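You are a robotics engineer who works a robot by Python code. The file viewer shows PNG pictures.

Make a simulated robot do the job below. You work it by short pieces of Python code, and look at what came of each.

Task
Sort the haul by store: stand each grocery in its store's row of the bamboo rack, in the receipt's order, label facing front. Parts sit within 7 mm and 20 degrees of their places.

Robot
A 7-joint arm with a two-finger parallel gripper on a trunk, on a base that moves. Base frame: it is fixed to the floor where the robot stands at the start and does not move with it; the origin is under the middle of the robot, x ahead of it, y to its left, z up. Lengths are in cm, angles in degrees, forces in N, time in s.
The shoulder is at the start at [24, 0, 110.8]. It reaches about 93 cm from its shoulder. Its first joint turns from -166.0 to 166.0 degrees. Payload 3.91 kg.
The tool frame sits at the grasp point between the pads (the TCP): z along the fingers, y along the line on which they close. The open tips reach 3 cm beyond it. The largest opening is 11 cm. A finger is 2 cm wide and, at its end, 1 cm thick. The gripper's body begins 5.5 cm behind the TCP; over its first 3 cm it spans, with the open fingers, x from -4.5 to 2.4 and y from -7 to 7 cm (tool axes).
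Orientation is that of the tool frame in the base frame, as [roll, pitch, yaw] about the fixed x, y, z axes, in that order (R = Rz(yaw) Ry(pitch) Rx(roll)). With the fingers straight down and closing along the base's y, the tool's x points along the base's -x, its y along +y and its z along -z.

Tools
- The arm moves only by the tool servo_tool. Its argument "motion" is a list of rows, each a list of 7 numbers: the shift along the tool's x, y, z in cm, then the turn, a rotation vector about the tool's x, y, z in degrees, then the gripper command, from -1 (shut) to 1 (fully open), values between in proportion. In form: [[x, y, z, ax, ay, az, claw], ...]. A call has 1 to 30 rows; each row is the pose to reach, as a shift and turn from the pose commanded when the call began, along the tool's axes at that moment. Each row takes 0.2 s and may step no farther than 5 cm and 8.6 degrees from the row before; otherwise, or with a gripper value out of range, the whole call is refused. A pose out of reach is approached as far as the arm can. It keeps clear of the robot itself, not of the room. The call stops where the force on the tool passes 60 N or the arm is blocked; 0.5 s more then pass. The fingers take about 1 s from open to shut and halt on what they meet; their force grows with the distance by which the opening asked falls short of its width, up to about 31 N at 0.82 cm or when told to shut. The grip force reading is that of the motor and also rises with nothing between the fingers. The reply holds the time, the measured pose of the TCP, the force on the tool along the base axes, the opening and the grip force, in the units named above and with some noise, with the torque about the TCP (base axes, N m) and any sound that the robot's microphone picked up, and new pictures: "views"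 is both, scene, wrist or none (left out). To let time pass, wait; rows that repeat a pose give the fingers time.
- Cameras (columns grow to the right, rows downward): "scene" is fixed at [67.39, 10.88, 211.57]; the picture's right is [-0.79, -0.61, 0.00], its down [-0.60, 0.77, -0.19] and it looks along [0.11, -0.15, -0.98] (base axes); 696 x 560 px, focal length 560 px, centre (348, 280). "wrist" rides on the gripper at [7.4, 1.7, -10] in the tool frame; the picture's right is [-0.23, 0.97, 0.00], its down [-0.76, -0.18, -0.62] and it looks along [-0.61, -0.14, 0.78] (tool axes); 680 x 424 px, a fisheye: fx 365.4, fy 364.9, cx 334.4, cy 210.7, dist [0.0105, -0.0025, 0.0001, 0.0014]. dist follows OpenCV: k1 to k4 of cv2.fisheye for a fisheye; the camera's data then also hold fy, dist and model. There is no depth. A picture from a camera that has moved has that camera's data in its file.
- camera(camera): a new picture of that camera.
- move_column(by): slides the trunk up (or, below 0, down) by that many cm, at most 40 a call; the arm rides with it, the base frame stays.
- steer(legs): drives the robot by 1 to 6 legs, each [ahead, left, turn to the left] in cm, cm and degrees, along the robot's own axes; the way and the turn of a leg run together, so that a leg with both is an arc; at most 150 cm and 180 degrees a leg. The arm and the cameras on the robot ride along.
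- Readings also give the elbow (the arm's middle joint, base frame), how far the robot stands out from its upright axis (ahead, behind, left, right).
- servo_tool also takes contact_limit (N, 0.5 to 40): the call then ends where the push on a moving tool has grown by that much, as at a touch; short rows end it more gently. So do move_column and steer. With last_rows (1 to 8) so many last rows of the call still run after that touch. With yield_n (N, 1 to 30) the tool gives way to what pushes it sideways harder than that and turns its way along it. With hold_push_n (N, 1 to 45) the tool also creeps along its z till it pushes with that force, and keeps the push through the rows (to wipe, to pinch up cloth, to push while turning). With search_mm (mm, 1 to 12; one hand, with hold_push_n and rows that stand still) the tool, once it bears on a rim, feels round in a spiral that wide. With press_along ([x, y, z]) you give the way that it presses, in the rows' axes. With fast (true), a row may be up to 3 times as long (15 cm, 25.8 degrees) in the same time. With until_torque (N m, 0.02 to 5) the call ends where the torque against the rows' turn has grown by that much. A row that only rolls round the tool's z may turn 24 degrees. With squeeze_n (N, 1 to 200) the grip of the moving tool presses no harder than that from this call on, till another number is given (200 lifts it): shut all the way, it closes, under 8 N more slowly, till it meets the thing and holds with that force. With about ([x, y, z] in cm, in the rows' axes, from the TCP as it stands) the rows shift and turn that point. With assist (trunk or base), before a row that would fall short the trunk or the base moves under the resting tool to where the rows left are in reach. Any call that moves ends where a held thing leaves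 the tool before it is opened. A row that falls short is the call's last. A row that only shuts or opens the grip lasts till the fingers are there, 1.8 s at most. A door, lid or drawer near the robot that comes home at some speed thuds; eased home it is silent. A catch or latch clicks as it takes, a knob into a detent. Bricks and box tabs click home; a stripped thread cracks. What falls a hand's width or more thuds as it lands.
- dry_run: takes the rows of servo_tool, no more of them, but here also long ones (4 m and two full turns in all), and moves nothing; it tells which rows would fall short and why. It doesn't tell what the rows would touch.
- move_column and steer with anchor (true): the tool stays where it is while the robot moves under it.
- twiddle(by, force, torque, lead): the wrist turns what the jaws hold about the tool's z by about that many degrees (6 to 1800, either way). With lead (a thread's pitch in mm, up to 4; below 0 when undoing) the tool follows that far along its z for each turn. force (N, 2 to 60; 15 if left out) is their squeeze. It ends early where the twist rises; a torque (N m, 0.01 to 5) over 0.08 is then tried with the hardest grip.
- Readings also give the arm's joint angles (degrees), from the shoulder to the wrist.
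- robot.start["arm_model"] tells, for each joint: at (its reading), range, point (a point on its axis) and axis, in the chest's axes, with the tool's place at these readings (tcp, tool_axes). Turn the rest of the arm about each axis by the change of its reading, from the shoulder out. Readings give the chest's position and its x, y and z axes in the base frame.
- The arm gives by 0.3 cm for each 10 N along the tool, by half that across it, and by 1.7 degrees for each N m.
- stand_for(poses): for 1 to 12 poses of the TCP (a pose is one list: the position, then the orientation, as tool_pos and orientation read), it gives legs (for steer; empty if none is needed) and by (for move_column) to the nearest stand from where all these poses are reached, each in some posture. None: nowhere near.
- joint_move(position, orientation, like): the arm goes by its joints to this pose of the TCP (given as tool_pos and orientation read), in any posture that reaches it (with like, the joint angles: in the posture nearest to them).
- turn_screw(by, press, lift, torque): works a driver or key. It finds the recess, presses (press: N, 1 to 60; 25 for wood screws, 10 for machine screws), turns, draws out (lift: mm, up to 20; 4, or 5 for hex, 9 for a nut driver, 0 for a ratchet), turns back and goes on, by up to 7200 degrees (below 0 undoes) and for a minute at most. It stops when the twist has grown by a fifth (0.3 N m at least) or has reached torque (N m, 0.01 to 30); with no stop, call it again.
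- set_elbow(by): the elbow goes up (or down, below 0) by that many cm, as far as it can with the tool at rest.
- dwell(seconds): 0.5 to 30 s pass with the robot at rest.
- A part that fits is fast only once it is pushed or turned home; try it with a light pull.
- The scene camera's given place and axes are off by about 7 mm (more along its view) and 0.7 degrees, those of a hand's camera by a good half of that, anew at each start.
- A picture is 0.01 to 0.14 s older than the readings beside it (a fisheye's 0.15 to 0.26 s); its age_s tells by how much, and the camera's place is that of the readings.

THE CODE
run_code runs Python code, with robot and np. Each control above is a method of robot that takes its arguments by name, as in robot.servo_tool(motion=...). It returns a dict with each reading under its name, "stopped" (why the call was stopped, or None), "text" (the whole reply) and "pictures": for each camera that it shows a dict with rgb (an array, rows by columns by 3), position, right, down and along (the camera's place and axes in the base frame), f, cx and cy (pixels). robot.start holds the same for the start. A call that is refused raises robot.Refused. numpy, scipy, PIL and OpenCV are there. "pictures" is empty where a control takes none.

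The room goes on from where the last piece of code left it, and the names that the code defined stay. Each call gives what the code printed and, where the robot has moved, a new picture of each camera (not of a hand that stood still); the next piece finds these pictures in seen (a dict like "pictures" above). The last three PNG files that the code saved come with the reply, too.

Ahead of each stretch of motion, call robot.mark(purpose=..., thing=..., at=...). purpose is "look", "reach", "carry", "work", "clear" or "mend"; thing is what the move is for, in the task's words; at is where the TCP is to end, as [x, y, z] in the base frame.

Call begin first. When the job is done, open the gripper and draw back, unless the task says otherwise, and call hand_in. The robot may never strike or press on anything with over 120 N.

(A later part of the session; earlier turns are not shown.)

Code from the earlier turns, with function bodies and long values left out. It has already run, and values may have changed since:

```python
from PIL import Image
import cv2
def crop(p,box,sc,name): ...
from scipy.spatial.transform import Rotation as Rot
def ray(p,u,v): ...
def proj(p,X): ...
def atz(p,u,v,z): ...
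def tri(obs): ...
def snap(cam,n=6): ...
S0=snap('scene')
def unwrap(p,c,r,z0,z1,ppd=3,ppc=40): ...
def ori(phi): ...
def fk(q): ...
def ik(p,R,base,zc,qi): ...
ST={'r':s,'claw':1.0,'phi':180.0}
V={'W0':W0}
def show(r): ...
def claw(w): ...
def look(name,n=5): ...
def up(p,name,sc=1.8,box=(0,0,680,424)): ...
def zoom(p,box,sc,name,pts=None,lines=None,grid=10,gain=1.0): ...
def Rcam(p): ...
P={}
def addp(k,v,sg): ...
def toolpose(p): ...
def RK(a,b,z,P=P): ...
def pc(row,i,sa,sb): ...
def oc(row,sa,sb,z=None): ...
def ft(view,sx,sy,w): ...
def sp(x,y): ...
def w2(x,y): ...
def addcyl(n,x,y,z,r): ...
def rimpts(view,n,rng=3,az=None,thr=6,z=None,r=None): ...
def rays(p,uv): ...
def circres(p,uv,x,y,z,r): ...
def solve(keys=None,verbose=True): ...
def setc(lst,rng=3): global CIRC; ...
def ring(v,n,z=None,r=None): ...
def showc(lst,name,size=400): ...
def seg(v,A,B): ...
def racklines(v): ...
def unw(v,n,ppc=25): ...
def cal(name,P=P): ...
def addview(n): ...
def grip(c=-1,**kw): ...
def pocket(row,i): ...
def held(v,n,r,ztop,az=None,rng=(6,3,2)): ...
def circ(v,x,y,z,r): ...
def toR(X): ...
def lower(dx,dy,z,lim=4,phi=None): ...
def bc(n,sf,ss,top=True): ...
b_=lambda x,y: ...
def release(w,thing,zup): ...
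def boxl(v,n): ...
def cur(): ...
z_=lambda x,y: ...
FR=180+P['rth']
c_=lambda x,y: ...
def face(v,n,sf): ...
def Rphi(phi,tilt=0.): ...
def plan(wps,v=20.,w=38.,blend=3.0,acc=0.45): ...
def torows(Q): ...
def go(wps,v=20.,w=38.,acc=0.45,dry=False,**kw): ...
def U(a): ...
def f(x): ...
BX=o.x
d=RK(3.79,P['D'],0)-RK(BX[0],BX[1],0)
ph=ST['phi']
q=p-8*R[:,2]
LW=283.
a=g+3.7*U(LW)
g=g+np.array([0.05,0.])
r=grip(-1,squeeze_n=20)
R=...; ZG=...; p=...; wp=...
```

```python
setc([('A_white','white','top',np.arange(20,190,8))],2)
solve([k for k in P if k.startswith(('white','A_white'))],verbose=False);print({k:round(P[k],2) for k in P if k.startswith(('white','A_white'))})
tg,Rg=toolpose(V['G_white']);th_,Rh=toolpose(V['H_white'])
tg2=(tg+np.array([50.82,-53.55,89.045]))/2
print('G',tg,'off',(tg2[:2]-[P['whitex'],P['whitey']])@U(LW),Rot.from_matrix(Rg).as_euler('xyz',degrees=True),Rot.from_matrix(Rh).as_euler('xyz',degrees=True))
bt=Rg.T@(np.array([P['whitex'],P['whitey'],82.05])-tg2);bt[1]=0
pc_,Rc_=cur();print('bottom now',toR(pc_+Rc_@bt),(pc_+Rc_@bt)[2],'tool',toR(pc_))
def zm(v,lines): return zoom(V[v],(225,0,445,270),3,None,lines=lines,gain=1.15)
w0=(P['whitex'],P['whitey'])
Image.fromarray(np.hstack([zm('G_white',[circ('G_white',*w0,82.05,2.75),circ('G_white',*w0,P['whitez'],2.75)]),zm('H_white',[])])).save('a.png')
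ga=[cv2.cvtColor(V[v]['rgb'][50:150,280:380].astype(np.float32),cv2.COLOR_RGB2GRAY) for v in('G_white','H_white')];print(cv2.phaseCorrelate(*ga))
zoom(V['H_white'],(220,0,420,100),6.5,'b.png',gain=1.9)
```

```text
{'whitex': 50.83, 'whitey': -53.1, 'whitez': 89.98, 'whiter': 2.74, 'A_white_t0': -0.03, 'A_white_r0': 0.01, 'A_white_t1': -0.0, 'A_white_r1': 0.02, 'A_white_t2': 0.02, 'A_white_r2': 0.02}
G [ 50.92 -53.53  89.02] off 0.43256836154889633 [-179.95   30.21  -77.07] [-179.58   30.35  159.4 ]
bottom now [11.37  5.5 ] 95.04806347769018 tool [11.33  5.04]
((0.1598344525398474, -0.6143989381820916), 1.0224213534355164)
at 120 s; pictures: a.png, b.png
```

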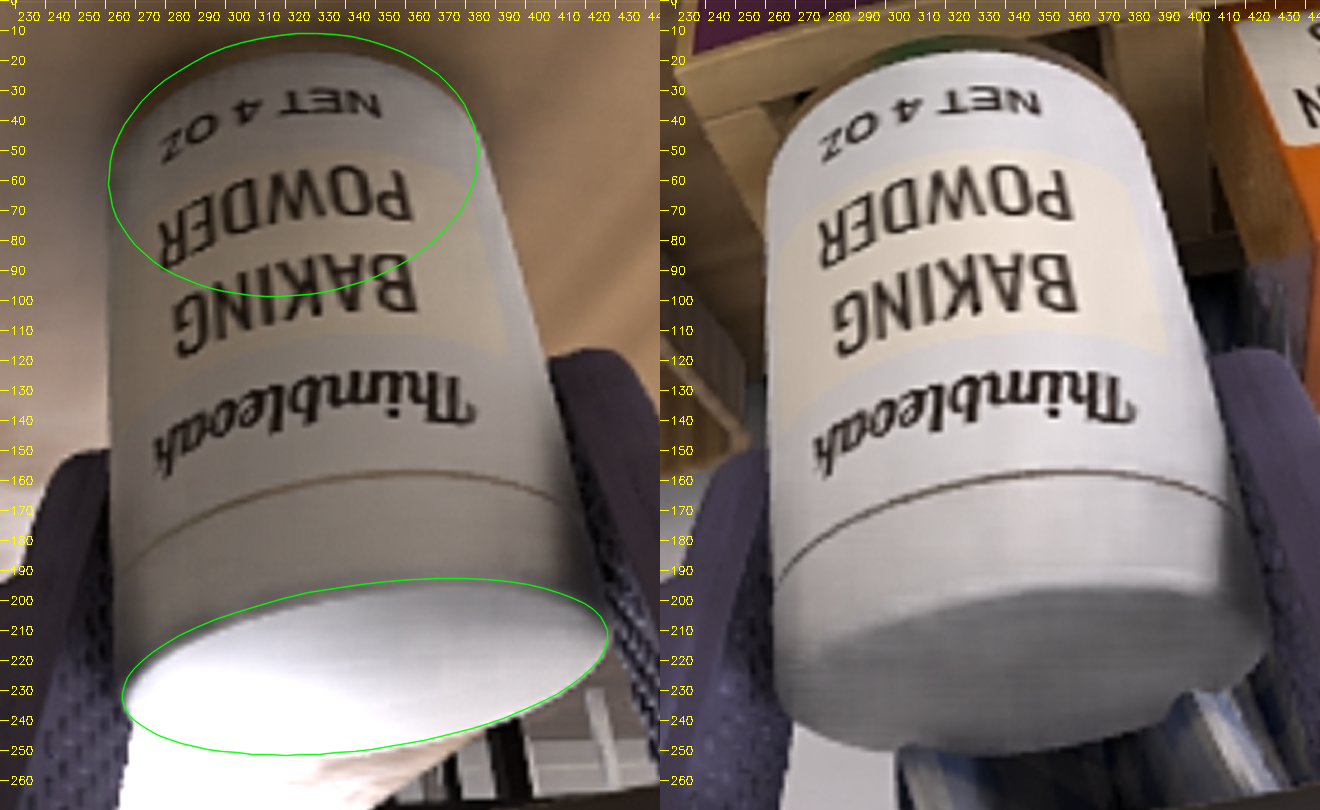

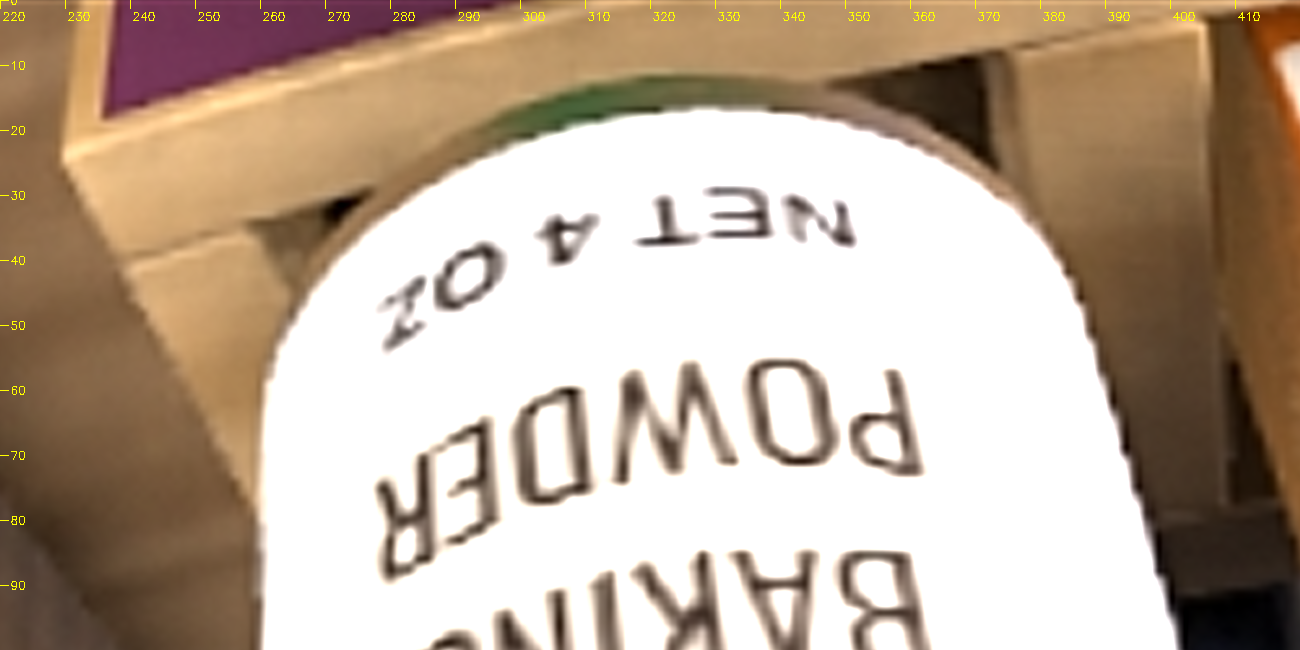

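```python
print([toR(atz(cal('H_white'),*uv,P['z2'])) for uv in[(258,34),(375.5,7.7),(406,3)]])
p,_=cur();d=RK(0.09,3.15,0)-RK(0,0,0)
r=go([(p[0]+d[0],p[1]+d[1],p[2]-2.1,FR,-1,30.2),(p[0]+d[0],p[1]+d[1],ZG+7.0,FR,-1,30.2)],v=2.5,acc=0.2,contact_limit=3)
print(ZG+7.7,toR(cur()[0]))
```

```text
[array([14.55,  5.66]), array([8.42, 5.72]), array([6.85, 5.74])]
{'t': 124.3, 'stopped': "stopped in row 17: the force on the tool changed by as much as was asked; the commanded pose now lies on the row's line, as far along as the tool got", 'tool_pos': [71.74, -60.5, 96.56], 'orientation': [-180.0, 29.9, 159.2], 'contact_force': [0.3, 1.5, 0.1], 'grip_width': 5.55, 'grip_force': 17.9, 'joint angles': [-13.4, 100.9, 96.8, 87.3, 107.6, 74.3, 105.6], 'elbow': [58.64, -20.73, 117.2]}
["joints allow a turn about the tool's z of: [70.0, -310.0]", "stopped in row 17: the force on the tool changed by as much as was asked; the commanded pose now lies on the row's line, as far along as the tool got"]
96.73654767618267 [11.39  8.19]
at 124 s; pictures: scene, wrist
```

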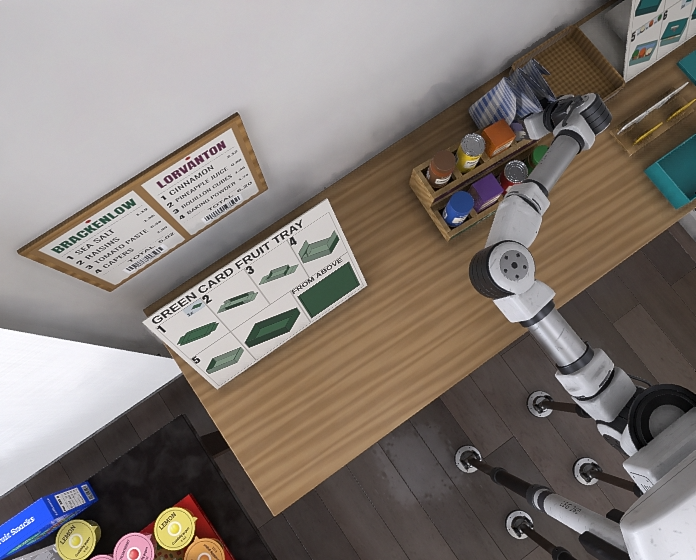

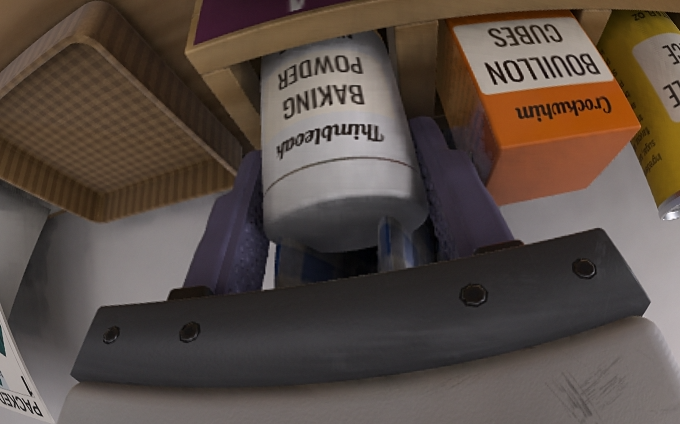

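```python
release(6.1,'baking powder',103)
p,R=cur();ph=ST['phi'];q=p-6.5*R[:,2];e=RK(1,-17,104)
robot.mark(purpose='clear',thing='baking powder',at=[float(x) for x in e])
q2=q+(RK(0,-4,1.5)-RK(0,0,0))
wp=[(*q,ph,claw(6.1),30),(*q2,ph,claw(6.5),30),(*e,ph+8,1,30)]
if go(wp,dry=True):
    go(wp,v=16)
    v='END';p=look(v)
    up(p,'a.png',3.2,(140,0,540,280))
    V['S3']=snap('scene');zoom(V['S3'],(400,50,620,250),5.5,'b.png',gain=1.2)
```

```text
{'t': 125.0, 'stopped': None, 'tool_pos': [71.75, -60.49, 96.56], 'orientation': [-180.0, 29.9, 159.2], 'contact_force': [-0.2, 0.0, 1.1], 'grip_width': 6.09, 'grip_force': 0.0, 'joint angles': [-13.4, 100.9, 96.8, 87.3, 107.6, 74.3, 105.6], 'elbow': [58.64, -20.73, 117.2]}
['mean force: [0.22, 0.28, -0.01]', "joints allow a turn about the tool's z of: [70.0, -310.0]"]
11 every row is in reach
{'t': 128.0, 'stopped': None, 'tool_pos': [51.71, -41.86, 104.08], 'orientation': [-179.9, 30.3, 167.3], 'contact_force': [0.4, 0.6, 0.6], 'grip_width': 10.83, 'grip_force': 0.1, 'joint angles': [-37.8, 109.0, 76.1, 138.4, 96.2, 93.4, 73.4], 'elbow': [56.23, -6.77, 123.76]}
["joints allow a turn about the tool's z of: [90.0, -250.0]"]
at 128 s; pictures: scene, wrist, a.png, b.png
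```

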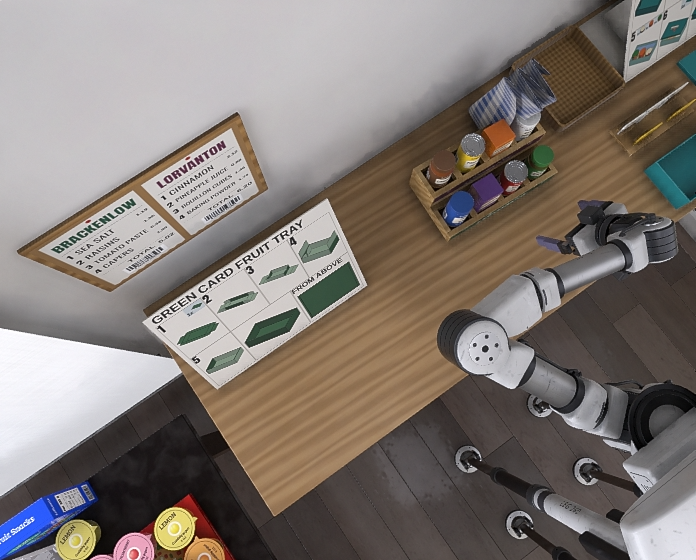

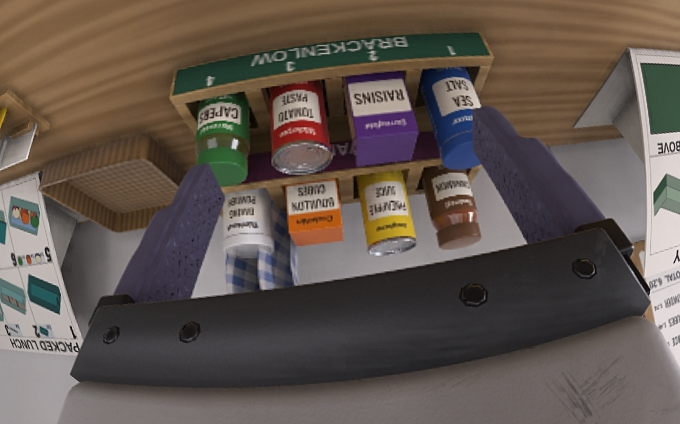

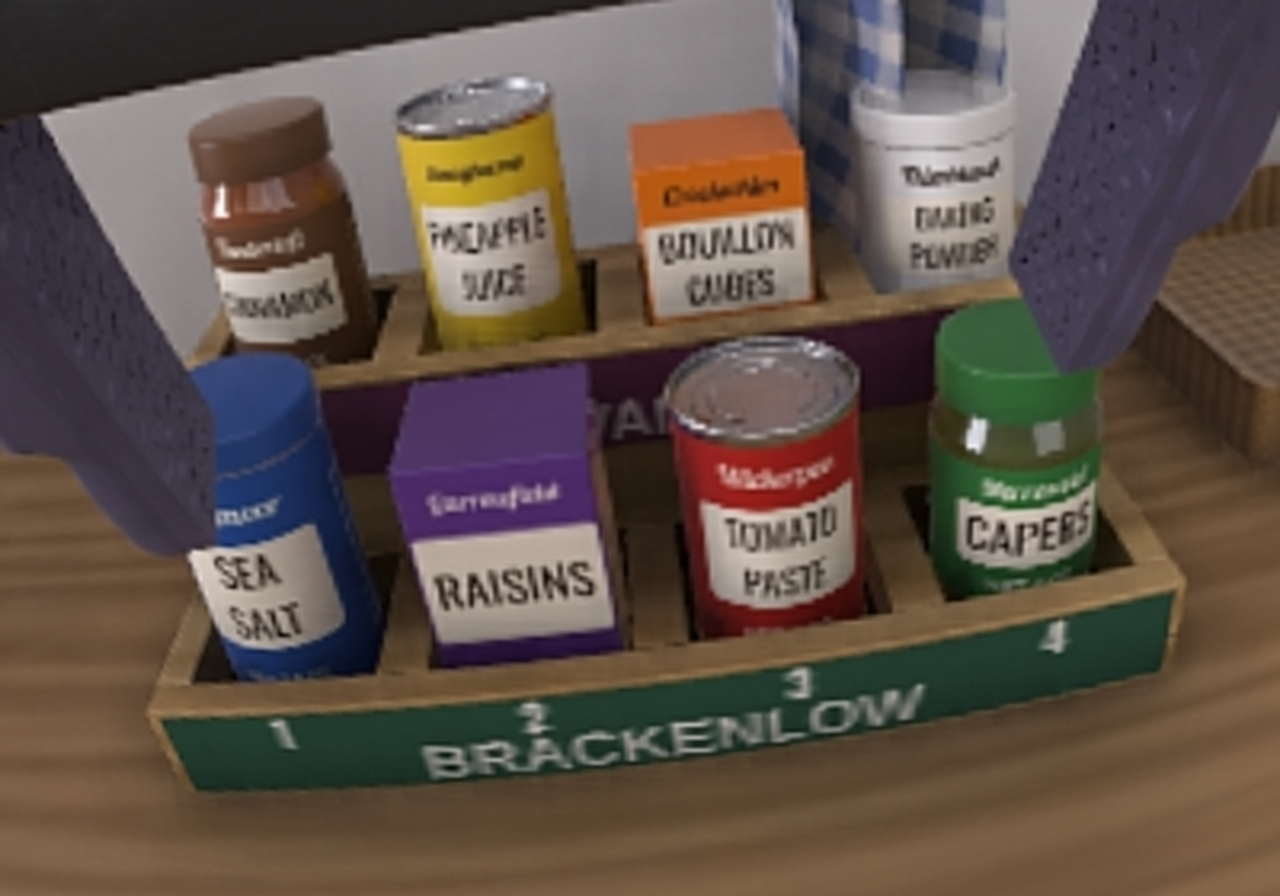

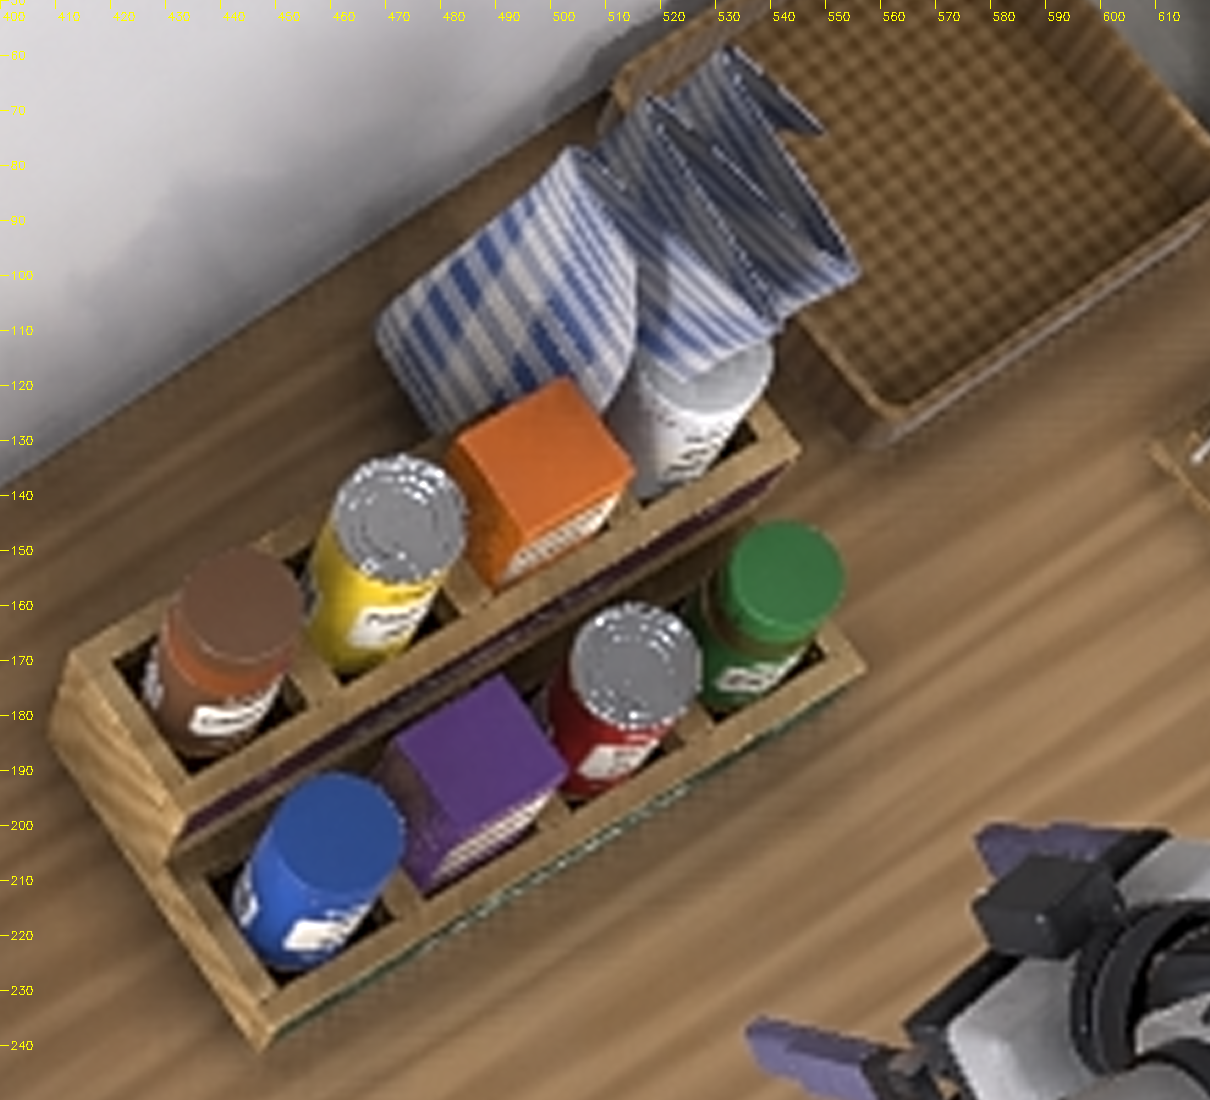

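```python
items=[('blue',0,1,2.62,2.62),('red',0,3,2.64,2.6),('green',0,4,2.33,2.56),('brown',1,1,2.33,2.57),('yellow',1,2,2.56,2.54),('white',1,4,2.75,2.76)]
Ls={'S3':[],'END':[]};ims=[]
for n,row,i,rt,rb in items:
    xy=pocket(row,i);dz=1.65+6.0*row
    for v in Ls: Ls[v].append(circ(v,*xy,P[n+'z']+dz,rt))
    im=unwrap(cal('END'),xy,rb,84+dz,90+dz,ppc=30);cv2.line(im,(int(FR*3),0),(int(FR*3),180),(0,255,0),1);ims.append(im[:179,270:690])
for n,row,i in[('purple',0,2),('orange',1,3)]:
    z=P[n+'z']+1.65+6*row;C=[RK((i-2.5)*P['pit']+sa*2.68,row*P['D']+sb*2.47,z) for sa,sb in[(-1,-1),(1,-1),(1,1),(-1,1),(-1,-1)]]
    for v in Ls: Ls[v].append(proj(cal(v),C))
zoom(V['S3'],(405,100,565,245),7,'a.png',lines=Ls['S3'])
Image.fromarray(np.vstack([np.hstack(ims[:3]),np.hstack(ims[3:])])).save('b.png')
Image.fromarray(np.clip(np.abs(V['S3']['rgb']-S0['rgb'])*3,0,255).astype(np.uint8)).save('c.png')
```

```text
at 128 s; pictures: a.png, b.png, c.png
```

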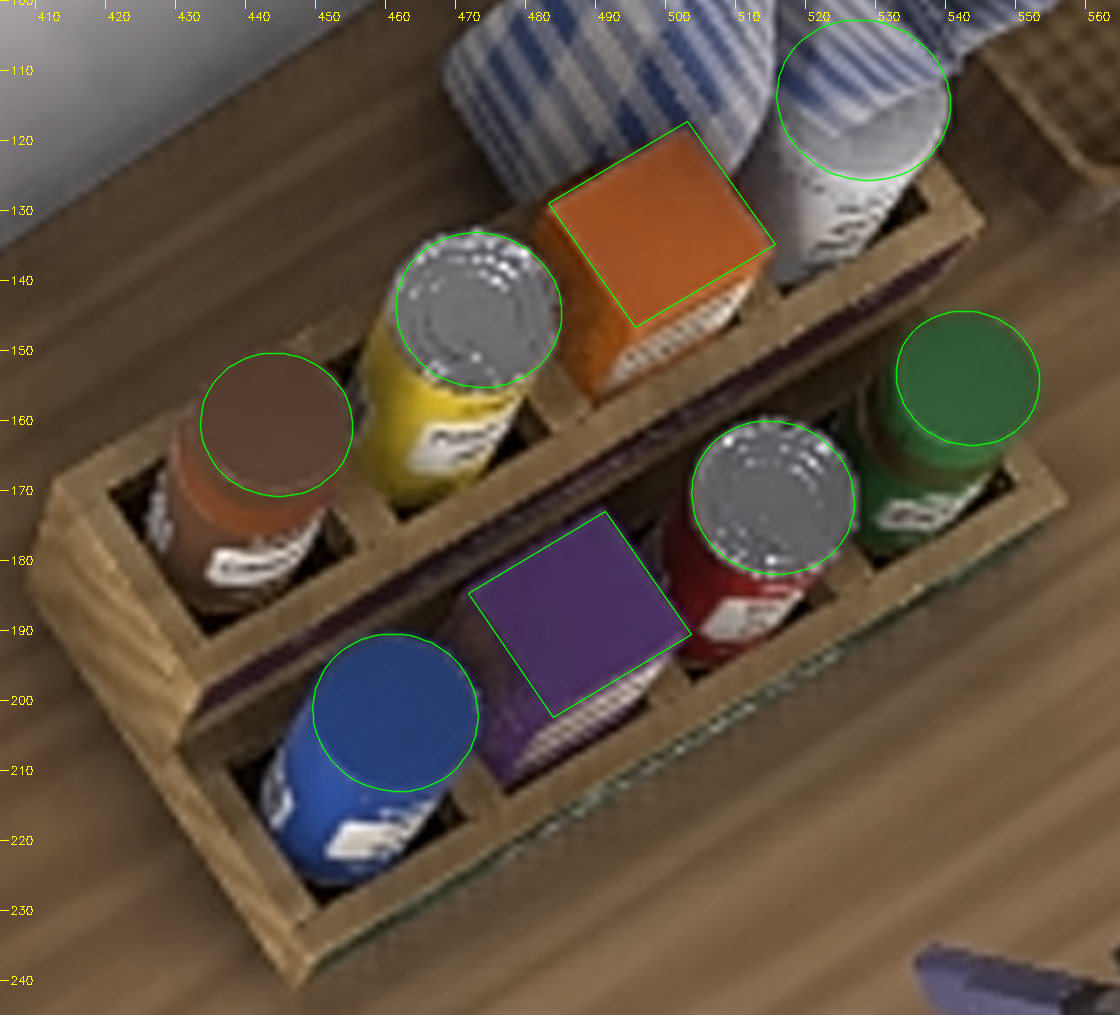

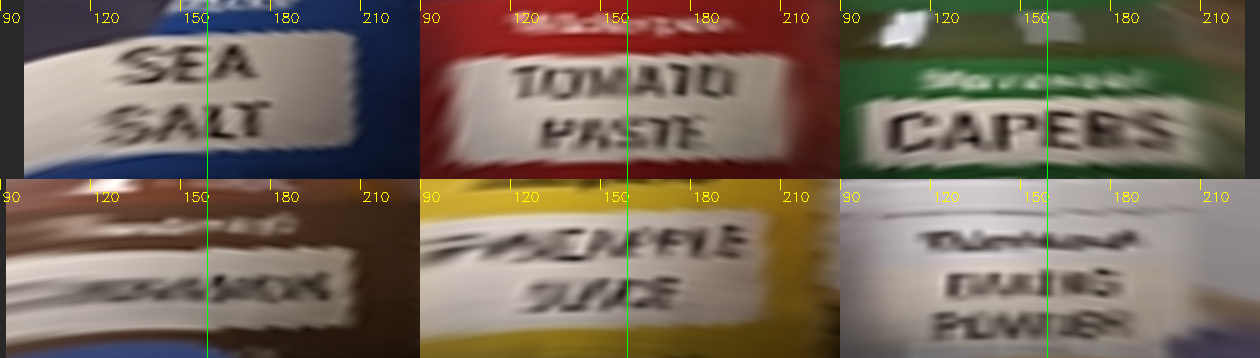

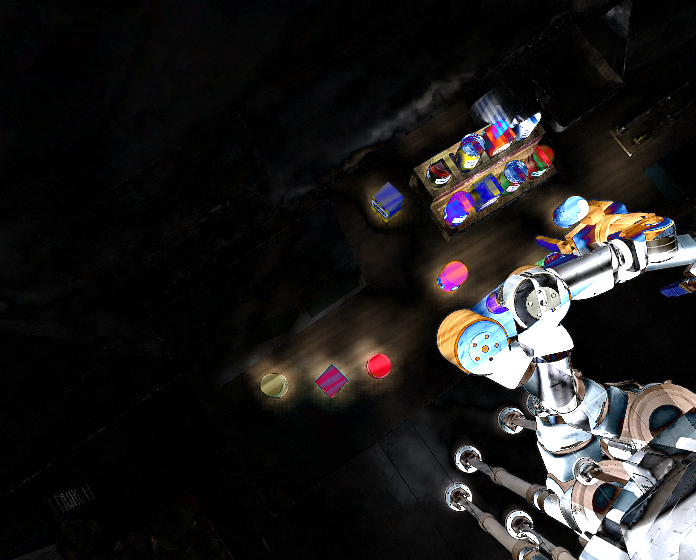

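Request:
hand_in()

```text
Handed in.
```

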